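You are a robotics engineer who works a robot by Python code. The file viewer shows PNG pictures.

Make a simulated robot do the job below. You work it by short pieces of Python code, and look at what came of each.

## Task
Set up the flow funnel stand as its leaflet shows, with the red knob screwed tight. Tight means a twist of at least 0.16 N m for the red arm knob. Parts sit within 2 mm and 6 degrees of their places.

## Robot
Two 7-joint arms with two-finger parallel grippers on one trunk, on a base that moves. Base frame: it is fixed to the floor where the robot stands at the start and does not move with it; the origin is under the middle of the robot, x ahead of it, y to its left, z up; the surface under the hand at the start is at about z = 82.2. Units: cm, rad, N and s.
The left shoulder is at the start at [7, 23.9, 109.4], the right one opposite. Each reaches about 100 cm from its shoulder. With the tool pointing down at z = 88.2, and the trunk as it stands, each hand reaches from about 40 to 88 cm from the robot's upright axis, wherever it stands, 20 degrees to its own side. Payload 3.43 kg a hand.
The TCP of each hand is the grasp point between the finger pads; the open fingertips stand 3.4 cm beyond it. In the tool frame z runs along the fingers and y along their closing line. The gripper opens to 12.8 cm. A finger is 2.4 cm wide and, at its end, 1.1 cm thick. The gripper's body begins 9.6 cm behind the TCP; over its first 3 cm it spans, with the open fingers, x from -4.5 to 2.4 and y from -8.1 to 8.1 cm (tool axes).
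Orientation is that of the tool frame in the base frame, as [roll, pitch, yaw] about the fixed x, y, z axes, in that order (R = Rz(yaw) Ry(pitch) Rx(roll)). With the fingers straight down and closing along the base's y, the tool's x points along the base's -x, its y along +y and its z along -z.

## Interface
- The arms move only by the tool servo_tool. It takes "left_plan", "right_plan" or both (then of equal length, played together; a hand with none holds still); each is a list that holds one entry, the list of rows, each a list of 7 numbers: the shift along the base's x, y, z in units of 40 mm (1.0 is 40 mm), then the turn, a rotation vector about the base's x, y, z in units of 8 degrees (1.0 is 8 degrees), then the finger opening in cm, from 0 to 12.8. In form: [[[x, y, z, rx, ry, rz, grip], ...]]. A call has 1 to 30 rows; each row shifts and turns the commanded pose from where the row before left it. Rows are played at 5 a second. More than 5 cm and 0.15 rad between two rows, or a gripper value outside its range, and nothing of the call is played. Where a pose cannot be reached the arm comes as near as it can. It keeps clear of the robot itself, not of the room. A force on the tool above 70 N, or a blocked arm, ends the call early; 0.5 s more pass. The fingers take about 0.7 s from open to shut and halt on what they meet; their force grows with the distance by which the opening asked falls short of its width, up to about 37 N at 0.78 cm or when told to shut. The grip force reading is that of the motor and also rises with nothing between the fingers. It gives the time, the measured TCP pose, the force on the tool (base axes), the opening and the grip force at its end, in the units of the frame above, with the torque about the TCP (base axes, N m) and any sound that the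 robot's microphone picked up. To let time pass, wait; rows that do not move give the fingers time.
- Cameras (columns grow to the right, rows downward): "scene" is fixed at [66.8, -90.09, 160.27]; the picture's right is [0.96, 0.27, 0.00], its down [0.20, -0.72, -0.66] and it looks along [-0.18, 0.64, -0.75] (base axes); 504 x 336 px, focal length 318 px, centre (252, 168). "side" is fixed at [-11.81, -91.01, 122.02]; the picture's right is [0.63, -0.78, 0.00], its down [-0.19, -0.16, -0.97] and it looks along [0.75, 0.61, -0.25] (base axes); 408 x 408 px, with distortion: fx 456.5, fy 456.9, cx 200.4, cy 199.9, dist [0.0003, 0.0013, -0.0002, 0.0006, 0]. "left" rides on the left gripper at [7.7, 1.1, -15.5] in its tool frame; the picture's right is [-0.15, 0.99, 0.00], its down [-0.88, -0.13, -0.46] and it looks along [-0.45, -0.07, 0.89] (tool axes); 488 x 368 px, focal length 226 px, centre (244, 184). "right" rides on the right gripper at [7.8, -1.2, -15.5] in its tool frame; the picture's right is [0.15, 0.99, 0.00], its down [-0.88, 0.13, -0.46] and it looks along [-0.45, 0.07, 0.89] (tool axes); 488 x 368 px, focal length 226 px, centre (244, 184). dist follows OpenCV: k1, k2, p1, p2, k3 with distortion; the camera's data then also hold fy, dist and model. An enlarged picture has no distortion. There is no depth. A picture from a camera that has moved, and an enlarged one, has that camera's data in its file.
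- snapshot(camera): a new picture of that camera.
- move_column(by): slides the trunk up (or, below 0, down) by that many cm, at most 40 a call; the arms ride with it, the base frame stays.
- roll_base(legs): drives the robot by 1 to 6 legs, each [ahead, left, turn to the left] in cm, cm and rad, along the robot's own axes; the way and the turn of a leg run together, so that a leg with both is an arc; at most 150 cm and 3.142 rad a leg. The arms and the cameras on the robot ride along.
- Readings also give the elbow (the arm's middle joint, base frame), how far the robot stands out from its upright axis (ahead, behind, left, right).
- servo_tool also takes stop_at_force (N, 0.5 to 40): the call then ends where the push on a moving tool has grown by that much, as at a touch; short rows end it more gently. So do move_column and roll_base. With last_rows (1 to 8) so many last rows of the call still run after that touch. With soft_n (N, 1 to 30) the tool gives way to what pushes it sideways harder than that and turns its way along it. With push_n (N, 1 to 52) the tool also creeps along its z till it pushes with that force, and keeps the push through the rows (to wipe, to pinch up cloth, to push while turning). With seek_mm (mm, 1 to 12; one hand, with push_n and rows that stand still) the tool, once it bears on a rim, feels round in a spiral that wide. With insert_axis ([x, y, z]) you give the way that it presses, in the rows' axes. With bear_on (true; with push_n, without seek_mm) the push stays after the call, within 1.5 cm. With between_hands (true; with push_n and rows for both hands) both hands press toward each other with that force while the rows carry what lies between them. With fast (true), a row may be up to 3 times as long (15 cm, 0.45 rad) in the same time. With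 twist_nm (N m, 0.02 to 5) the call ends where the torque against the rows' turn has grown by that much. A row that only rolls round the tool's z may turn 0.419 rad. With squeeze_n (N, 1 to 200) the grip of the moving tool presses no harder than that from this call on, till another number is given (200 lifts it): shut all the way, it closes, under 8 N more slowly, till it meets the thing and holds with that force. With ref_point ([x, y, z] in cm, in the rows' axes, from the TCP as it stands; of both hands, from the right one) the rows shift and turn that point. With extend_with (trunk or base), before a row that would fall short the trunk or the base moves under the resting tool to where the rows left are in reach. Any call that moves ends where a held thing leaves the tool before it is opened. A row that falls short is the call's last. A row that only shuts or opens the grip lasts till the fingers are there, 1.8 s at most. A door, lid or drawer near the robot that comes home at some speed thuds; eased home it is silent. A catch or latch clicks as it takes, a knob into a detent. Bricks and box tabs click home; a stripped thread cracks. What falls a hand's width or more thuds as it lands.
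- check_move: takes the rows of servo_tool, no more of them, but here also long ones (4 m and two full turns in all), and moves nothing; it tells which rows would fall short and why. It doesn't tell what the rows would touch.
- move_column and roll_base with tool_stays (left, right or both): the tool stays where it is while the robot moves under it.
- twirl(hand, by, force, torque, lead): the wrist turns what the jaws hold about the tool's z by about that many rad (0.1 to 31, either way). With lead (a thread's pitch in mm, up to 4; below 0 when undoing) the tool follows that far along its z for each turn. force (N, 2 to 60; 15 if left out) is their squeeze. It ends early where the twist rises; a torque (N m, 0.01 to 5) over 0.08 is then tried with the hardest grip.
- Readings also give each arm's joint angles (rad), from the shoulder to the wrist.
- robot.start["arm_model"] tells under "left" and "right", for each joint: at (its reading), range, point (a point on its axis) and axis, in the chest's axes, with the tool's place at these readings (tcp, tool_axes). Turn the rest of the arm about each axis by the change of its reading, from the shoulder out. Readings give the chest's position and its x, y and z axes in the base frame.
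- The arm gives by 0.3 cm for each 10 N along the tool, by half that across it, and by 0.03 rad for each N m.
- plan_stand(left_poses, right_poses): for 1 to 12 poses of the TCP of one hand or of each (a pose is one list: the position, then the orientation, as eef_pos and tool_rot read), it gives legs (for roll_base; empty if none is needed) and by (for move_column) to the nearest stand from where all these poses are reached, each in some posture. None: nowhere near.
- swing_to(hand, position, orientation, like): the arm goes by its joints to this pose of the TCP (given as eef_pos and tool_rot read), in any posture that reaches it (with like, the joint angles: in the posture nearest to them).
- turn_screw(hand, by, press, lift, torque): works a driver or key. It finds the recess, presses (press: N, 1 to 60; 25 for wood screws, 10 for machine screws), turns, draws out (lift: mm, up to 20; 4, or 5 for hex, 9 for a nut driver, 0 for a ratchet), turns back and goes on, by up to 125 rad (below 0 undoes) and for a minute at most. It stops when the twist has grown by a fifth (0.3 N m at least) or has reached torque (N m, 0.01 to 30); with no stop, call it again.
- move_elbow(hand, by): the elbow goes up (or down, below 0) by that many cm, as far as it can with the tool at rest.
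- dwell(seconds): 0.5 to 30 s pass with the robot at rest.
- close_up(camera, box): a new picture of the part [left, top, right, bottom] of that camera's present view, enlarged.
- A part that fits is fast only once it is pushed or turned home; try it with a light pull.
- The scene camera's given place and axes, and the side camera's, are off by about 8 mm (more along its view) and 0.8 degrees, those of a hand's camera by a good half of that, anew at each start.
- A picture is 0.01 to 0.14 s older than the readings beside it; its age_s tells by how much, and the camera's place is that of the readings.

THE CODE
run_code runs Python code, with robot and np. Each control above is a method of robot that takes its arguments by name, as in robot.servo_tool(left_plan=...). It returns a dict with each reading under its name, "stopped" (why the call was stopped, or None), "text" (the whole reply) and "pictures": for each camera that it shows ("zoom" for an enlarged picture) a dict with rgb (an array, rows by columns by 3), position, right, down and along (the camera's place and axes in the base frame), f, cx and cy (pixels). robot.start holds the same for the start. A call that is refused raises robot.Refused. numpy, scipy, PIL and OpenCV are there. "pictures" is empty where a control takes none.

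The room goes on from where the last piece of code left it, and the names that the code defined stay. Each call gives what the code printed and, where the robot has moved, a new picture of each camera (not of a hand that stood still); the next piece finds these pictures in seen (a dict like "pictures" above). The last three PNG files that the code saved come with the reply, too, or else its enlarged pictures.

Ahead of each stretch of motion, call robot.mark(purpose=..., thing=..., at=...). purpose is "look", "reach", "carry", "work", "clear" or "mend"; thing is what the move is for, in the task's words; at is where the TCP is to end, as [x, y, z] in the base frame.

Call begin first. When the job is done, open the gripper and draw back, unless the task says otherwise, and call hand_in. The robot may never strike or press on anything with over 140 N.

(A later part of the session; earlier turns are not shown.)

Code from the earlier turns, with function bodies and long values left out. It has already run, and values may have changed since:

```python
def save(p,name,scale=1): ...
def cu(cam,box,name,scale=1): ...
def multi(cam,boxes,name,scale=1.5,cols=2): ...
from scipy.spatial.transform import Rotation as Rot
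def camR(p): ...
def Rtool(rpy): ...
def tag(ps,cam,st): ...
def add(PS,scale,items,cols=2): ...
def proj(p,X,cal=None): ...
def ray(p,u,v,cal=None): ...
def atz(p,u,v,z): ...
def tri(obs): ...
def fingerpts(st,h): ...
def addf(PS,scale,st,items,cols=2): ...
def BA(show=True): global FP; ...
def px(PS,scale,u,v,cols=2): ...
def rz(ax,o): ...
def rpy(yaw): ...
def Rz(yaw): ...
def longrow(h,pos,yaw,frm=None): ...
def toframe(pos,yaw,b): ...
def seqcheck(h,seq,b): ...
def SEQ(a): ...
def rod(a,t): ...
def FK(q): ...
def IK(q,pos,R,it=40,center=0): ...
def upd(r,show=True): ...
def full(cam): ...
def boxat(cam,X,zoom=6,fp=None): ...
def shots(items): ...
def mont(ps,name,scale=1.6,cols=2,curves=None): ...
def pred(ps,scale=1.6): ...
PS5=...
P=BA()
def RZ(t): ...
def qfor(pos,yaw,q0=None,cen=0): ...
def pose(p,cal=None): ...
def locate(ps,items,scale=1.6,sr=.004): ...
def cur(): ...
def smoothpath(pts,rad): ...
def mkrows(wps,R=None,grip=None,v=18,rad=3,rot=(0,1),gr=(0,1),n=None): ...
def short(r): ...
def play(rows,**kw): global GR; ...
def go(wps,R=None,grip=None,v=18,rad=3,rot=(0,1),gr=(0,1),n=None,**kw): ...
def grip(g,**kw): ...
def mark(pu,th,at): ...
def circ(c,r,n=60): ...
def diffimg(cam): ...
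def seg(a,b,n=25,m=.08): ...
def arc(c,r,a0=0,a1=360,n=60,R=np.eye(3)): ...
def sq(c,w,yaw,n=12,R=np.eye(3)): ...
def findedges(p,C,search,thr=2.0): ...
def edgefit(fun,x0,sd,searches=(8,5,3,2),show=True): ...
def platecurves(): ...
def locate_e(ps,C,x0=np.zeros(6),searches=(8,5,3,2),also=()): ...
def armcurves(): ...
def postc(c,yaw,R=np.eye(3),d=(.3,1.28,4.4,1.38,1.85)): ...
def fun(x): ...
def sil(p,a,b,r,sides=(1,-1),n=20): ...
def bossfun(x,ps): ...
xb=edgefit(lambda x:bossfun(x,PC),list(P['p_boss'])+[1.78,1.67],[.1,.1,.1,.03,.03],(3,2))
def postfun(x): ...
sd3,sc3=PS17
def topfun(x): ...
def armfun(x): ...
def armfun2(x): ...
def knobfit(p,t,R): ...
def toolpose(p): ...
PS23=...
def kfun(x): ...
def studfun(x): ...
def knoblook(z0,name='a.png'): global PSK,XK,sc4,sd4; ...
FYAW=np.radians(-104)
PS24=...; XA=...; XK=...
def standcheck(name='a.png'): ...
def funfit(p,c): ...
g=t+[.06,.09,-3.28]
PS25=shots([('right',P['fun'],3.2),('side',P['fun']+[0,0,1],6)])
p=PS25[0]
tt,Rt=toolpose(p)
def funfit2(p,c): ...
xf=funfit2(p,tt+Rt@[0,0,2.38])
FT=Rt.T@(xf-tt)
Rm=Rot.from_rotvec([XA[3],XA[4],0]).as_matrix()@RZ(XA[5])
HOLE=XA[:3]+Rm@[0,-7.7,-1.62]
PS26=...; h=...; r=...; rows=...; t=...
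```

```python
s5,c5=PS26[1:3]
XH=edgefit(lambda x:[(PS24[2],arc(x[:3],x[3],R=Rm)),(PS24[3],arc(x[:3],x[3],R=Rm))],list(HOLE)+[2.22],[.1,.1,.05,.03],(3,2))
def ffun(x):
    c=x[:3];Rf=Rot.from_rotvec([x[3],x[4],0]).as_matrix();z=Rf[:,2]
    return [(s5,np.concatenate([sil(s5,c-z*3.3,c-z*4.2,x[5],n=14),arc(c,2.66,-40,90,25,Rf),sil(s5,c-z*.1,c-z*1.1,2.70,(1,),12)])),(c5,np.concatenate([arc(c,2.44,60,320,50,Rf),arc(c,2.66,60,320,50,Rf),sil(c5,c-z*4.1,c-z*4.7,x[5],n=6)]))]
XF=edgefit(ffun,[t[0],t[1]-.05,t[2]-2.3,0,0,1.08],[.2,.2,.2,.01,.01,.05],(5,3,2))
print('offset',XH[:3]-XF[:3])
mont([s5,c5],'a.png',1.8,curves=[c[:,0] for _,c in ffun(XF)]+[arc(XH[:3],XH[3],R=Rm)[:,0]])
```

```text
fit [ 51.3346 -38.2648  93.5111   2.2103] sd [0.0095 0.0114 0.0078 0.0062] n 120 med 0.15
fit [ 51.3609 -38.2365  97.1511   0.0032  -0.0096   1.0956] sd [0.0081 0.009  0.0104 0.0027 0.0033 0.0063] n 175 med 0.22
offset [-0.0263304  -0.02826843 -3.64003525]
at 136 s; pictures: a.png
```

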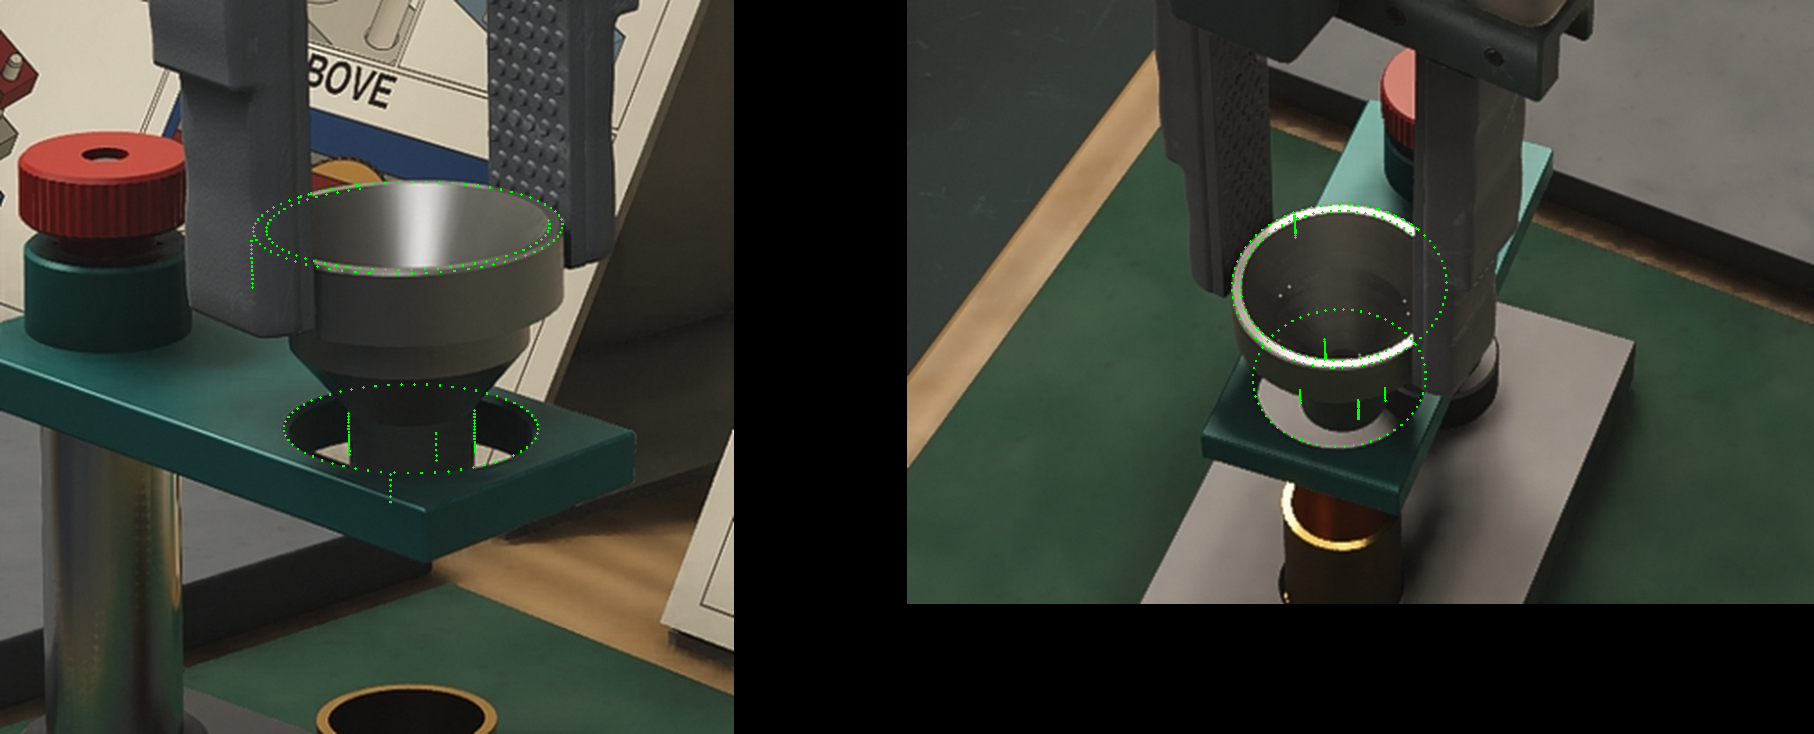

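```python
t,R=cur()
d=np.array([-.03,-.1,0])
mark('carry','funnel into the ring of the green arm',t+d+[0,0,-2.45])
dz=[.25,.35,.4,.4,.3,.25,.2,.15,.12,.12,.12,.12]
rows=[[float(a) for a in [d[0]/12*(i<3),d[1]/12*(i<3),-z/4,.02/3/np.radians(8)*(i<3),0,0,0]] for i,z in enumerate(dz)]
r=play(rows,stop_at_force=3)
print(cur()[0]-t)
t2,R=cur()
PS27=shots([('side',HOLE+[0,1,-1],6),('scene',HOLE+[0,2,0],6)])
mont(PS27,'a.png',1.8)
```

```text
time_s: 138.8
right_eef_pos: [51.36, -38.28, 96.99]
right_tool_rot: [3.139, -0.017, 1.326]
right_force: [1.1, -0.1, -1.1]
right_moment: [0.0, 0.01, 0.02]
right_opening: 5.31
right_grip_force: 20.4
right_joint angles: [0.693, 1.763, -0.909, 1.696, 1.709, -1.339, 1.887]
right joints allow a turn about the tool's z of: [1.047, -4.887]
stopped in row 12 (right hand): the force on the tool changed by as much as was asked; the commanded pose now lies on the row's line, as far along as the tool got
[-0.02 -0.08 -2.4 ]
at 139 s; pictures: scene, right, side, a.png
```

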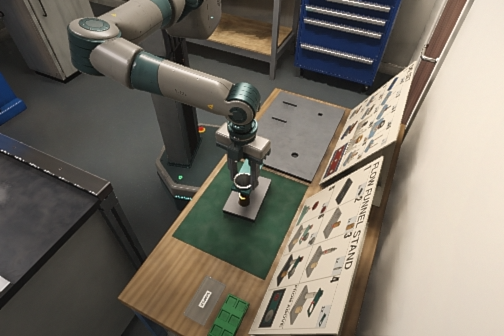

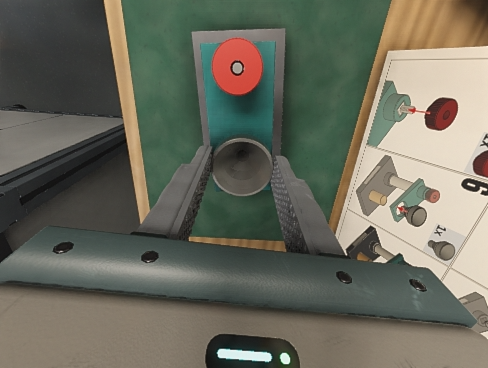

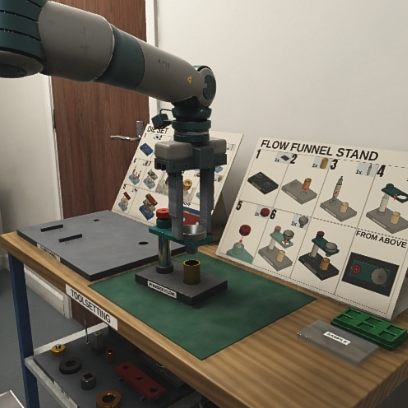

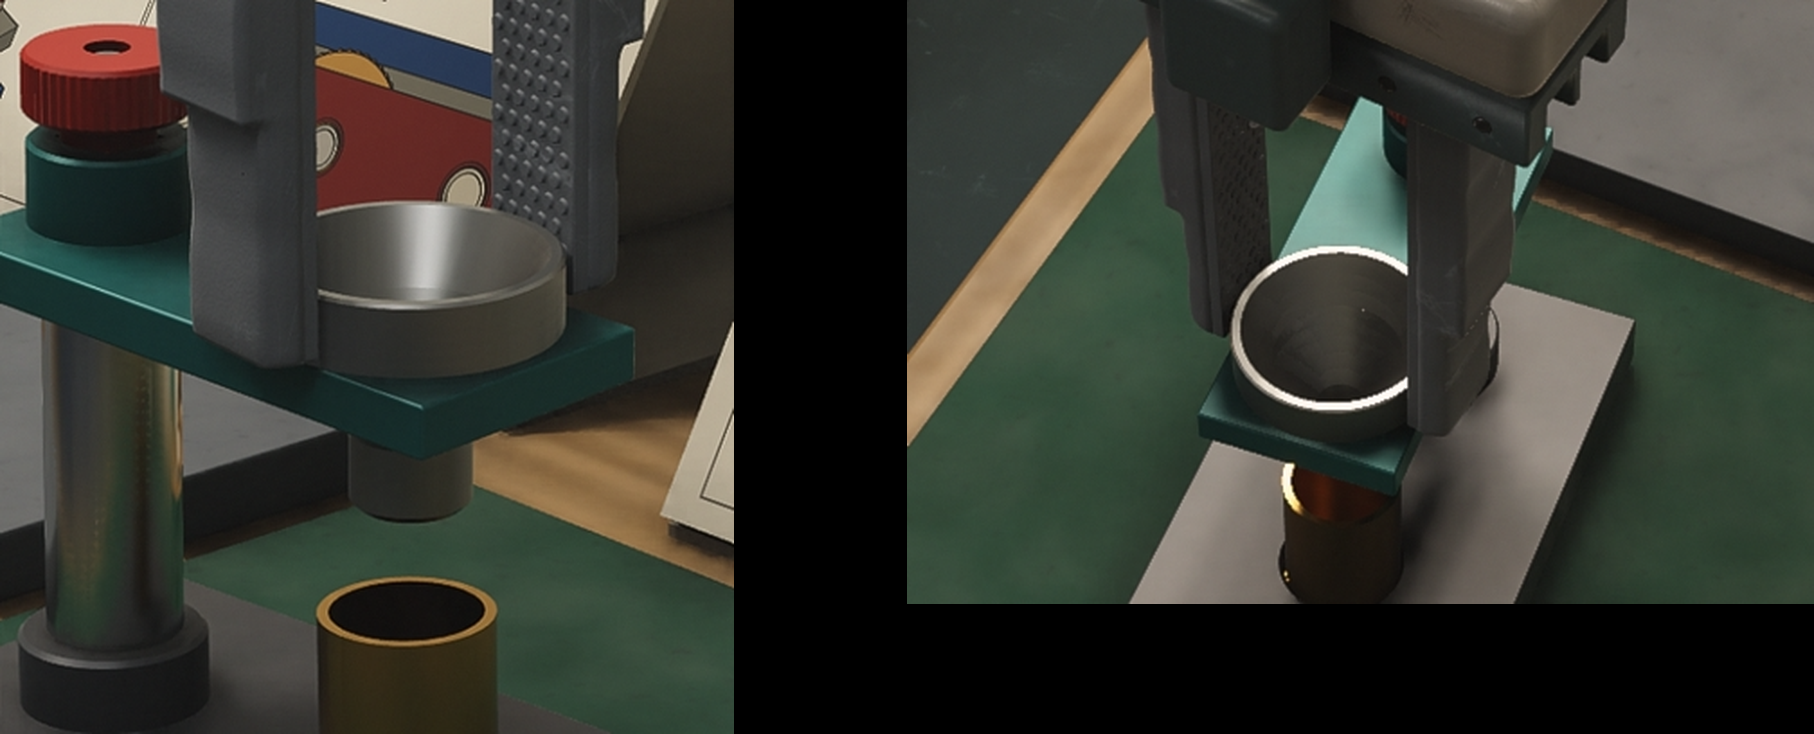

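```python
t,R=cur()
e=t+[-3,3,15]
mark('clear','funnel and the finished flow funnel stand',e)
r=grip(7.4)
rows=mkrows([t+[0,0,8],e],Rz(FYAW),7.4,v=13,rad=3,rot=(.3,1))
c=robot.check_move(right_plan=[rows])['text'];print(c)
if c.startswith('every'):
    r=play(rows)
    PS28=shots([('side',P['top']+[0,-3.5,-6],4),('scene',P['top']+[0,-4,-6],5),('side',P['top']+[0,-2.5,-3.5],5),('scene',P['top']+[0,-1,-5],6),('right',HOLE+[0,3,0],3)])
    sd4,sc4=PS28[2:4];s5,c5=sd4,sc4
    print('arm');XA=edgefit(armfun2,XA,[.2,.2,.2,.02,.02,.03],(3,2))
    print('knob');XK=edgefit(kfun,XK,[.1,.1,.1],(3,2))
    print('funnel');XF=edgefit(lambda x:[(p,np.concatenate([arc(x[:3],r_,R=Rot.from_rotvec([x[3],x[4],0]).as_matrix()) for r_ in(2.44,2.66)])) for p in(s5,c5)],list(XH[:3]+[0,-.03,1.2])+[.029,-.006],[.1,.1,.1,.02,.02],(3,2))
    print('cup');XC=edgefit(lambda x:[(PS28[0],arc(x[:3],1.588))],P['cup'],[.03,.03,.1],(3,2))
    Rm=Rot.from_rotvec([XA[3],XA[4],0]).as_matrix()@RZ(XA[5])
    print('funnel in arm',Rm.T@(XF[:3]-XA[:3])-[0,-7.7,-1.62+1.2],'knob in arm',Rm.T@(XK-XA[:3]),'funnel - recess',XF[:2]-P['p_rec'][:2],'arm - socket',XA[:2]-xb[:2])
    mont(PS28[:2]+PS28[4:],'a.png')
```

```text
time_s: 139.3
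right_eef_pos: [51.31, -38.32, 97.0]
right_tool_rot: [-3.142, -0.018, 1.325]
right_force: [-0.4, 0.0, 0.3]
right_mean force: [-0.33, 0.01, -0.28]
right_moment: [0.03, 0.0, 0.03]
right_opening: 7.43
right_grip_force: 0.1
right_joint angles: [0.693, 1.759, -0.908, 1.693, 1.709, -1.342, 1.885]
right joints allow a turn about the tool's z of: [1.047, -4.887]
every row is in reach
time_s: 141.5
right_eef_pos: [48.56, -35.18, 111.99]
right_tool_rot: [-3.139, -0.008, 1.325]
right_force: [0.8, 0.1, 0.0]
right_moment: [-0.02, -0.01, -0.02]
right_opening: 7.43
right_grip_force: 0.1
right_joint angles: [0.764, 1.855, -0.627, 1.791, 1.81, -1.674, 1.967]
right joints allow a turn about the tool's z of: [1.047, -4.887]
arm
fit [ 51.8259 -30.6993  95.3166   0.0342  -0.008   -0.0731] sd [0.0084 0.0096 0.0142 0.0018 0.0033 0.0017] n 189 med 0.21
knob
fit [ 51.8292 -30.737   97.0513] sd [0.0129 0.0185 0.0097] n 84 med 0.21
funnel
fit [ 51.2698 -38.3299  94.7287   0.0376  -0.0161] sd [0.007  0.0091 0.0063 0.003  0.0028] n 240 med 0.31
cup
fit [ 51.2874 -38.0975  88.0508] sd [0.0239 0.0211 0.0157] n 60 med 0.2
funnel in arm [0.00044498 0.03345339 0.09744932] knob in arm [0.0155257  0.02273232 1.73493988] funnel - recess [ 0.03413886 -0.22955228] arm - socket [ 0.03769706 -0.25363902]
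at 141 s; pictures: scene, right, side, a.png
```

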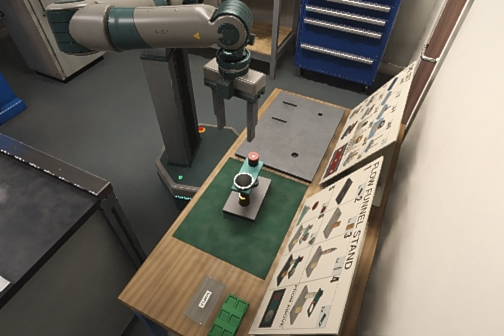

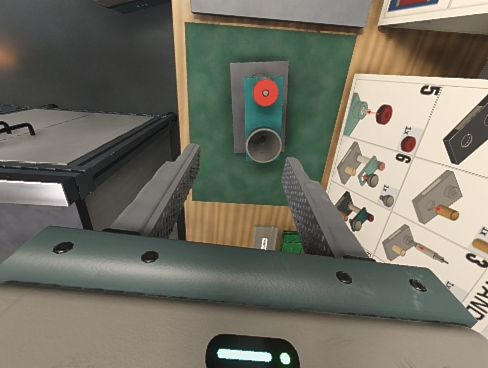

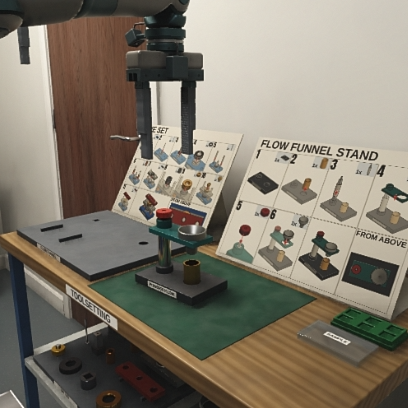

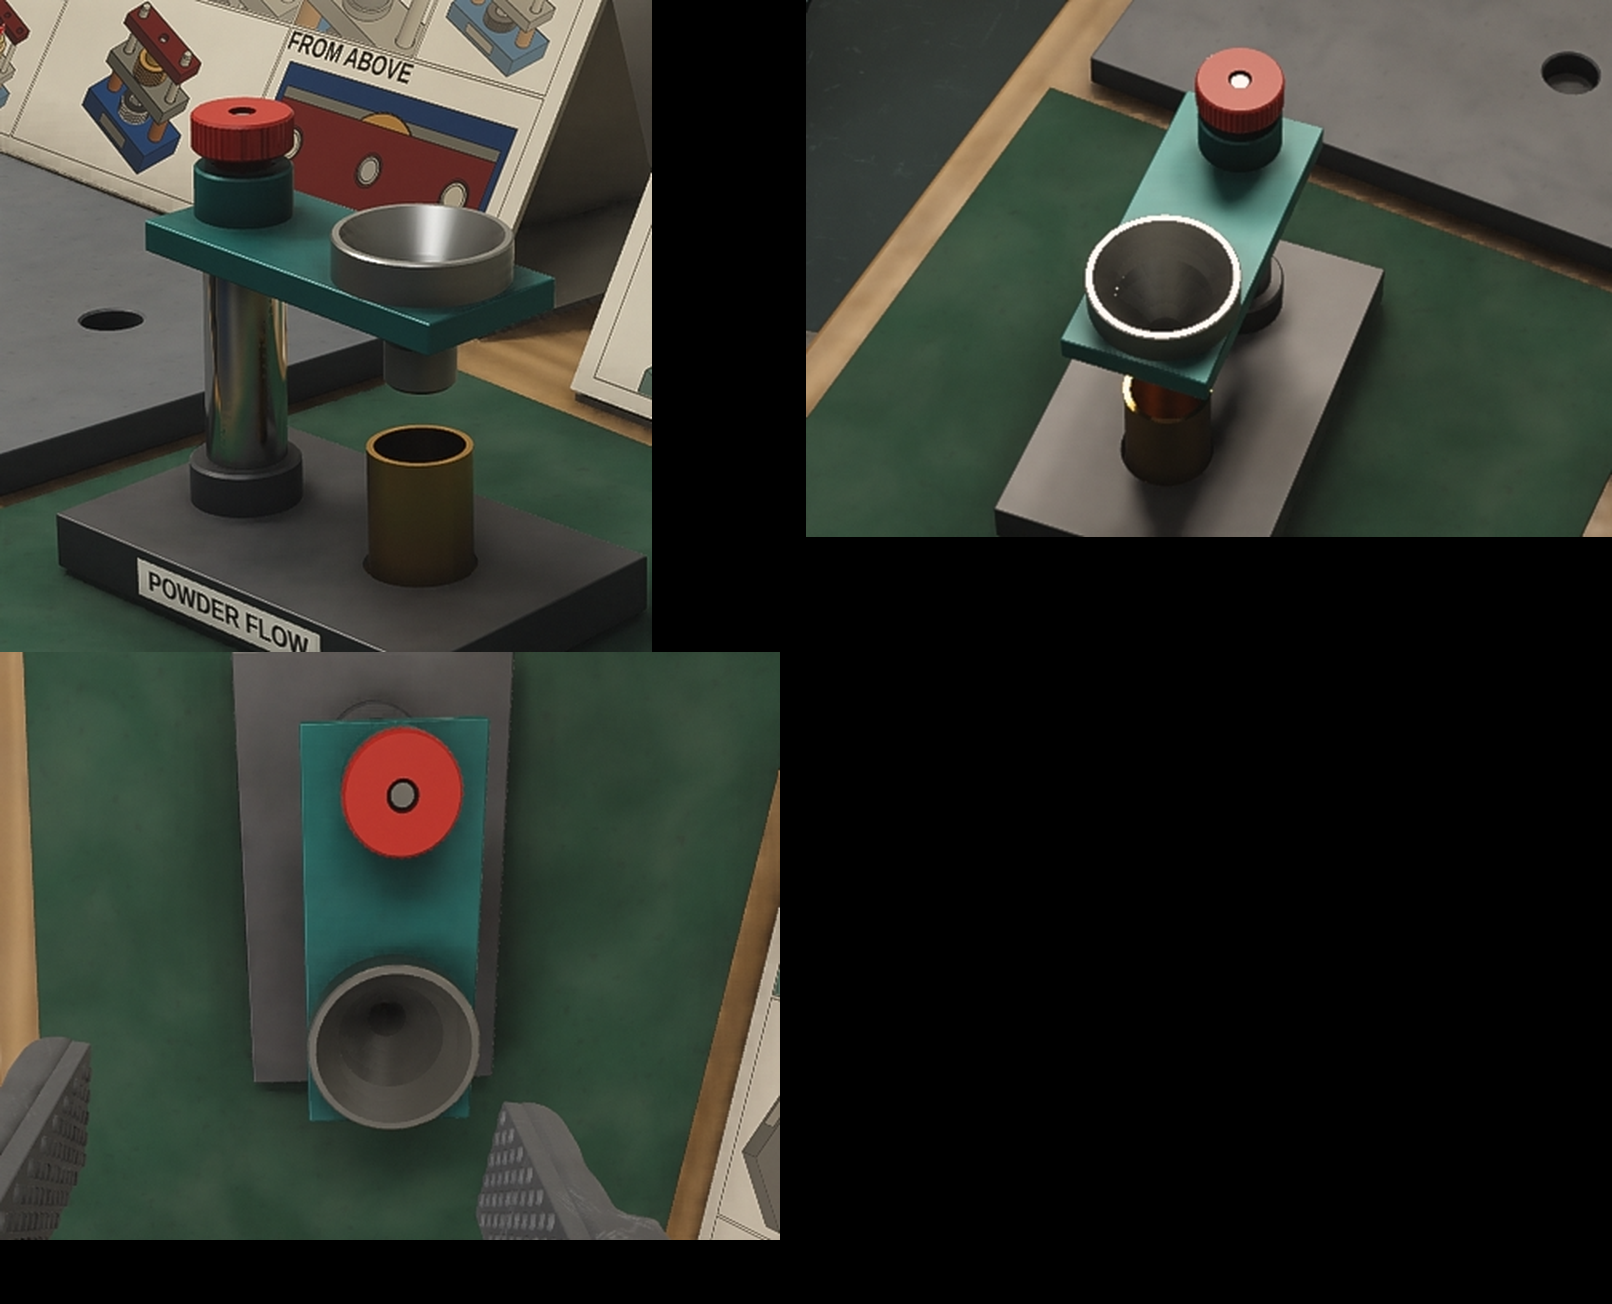

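Request:
hand_in()

```text
Handed in.
```

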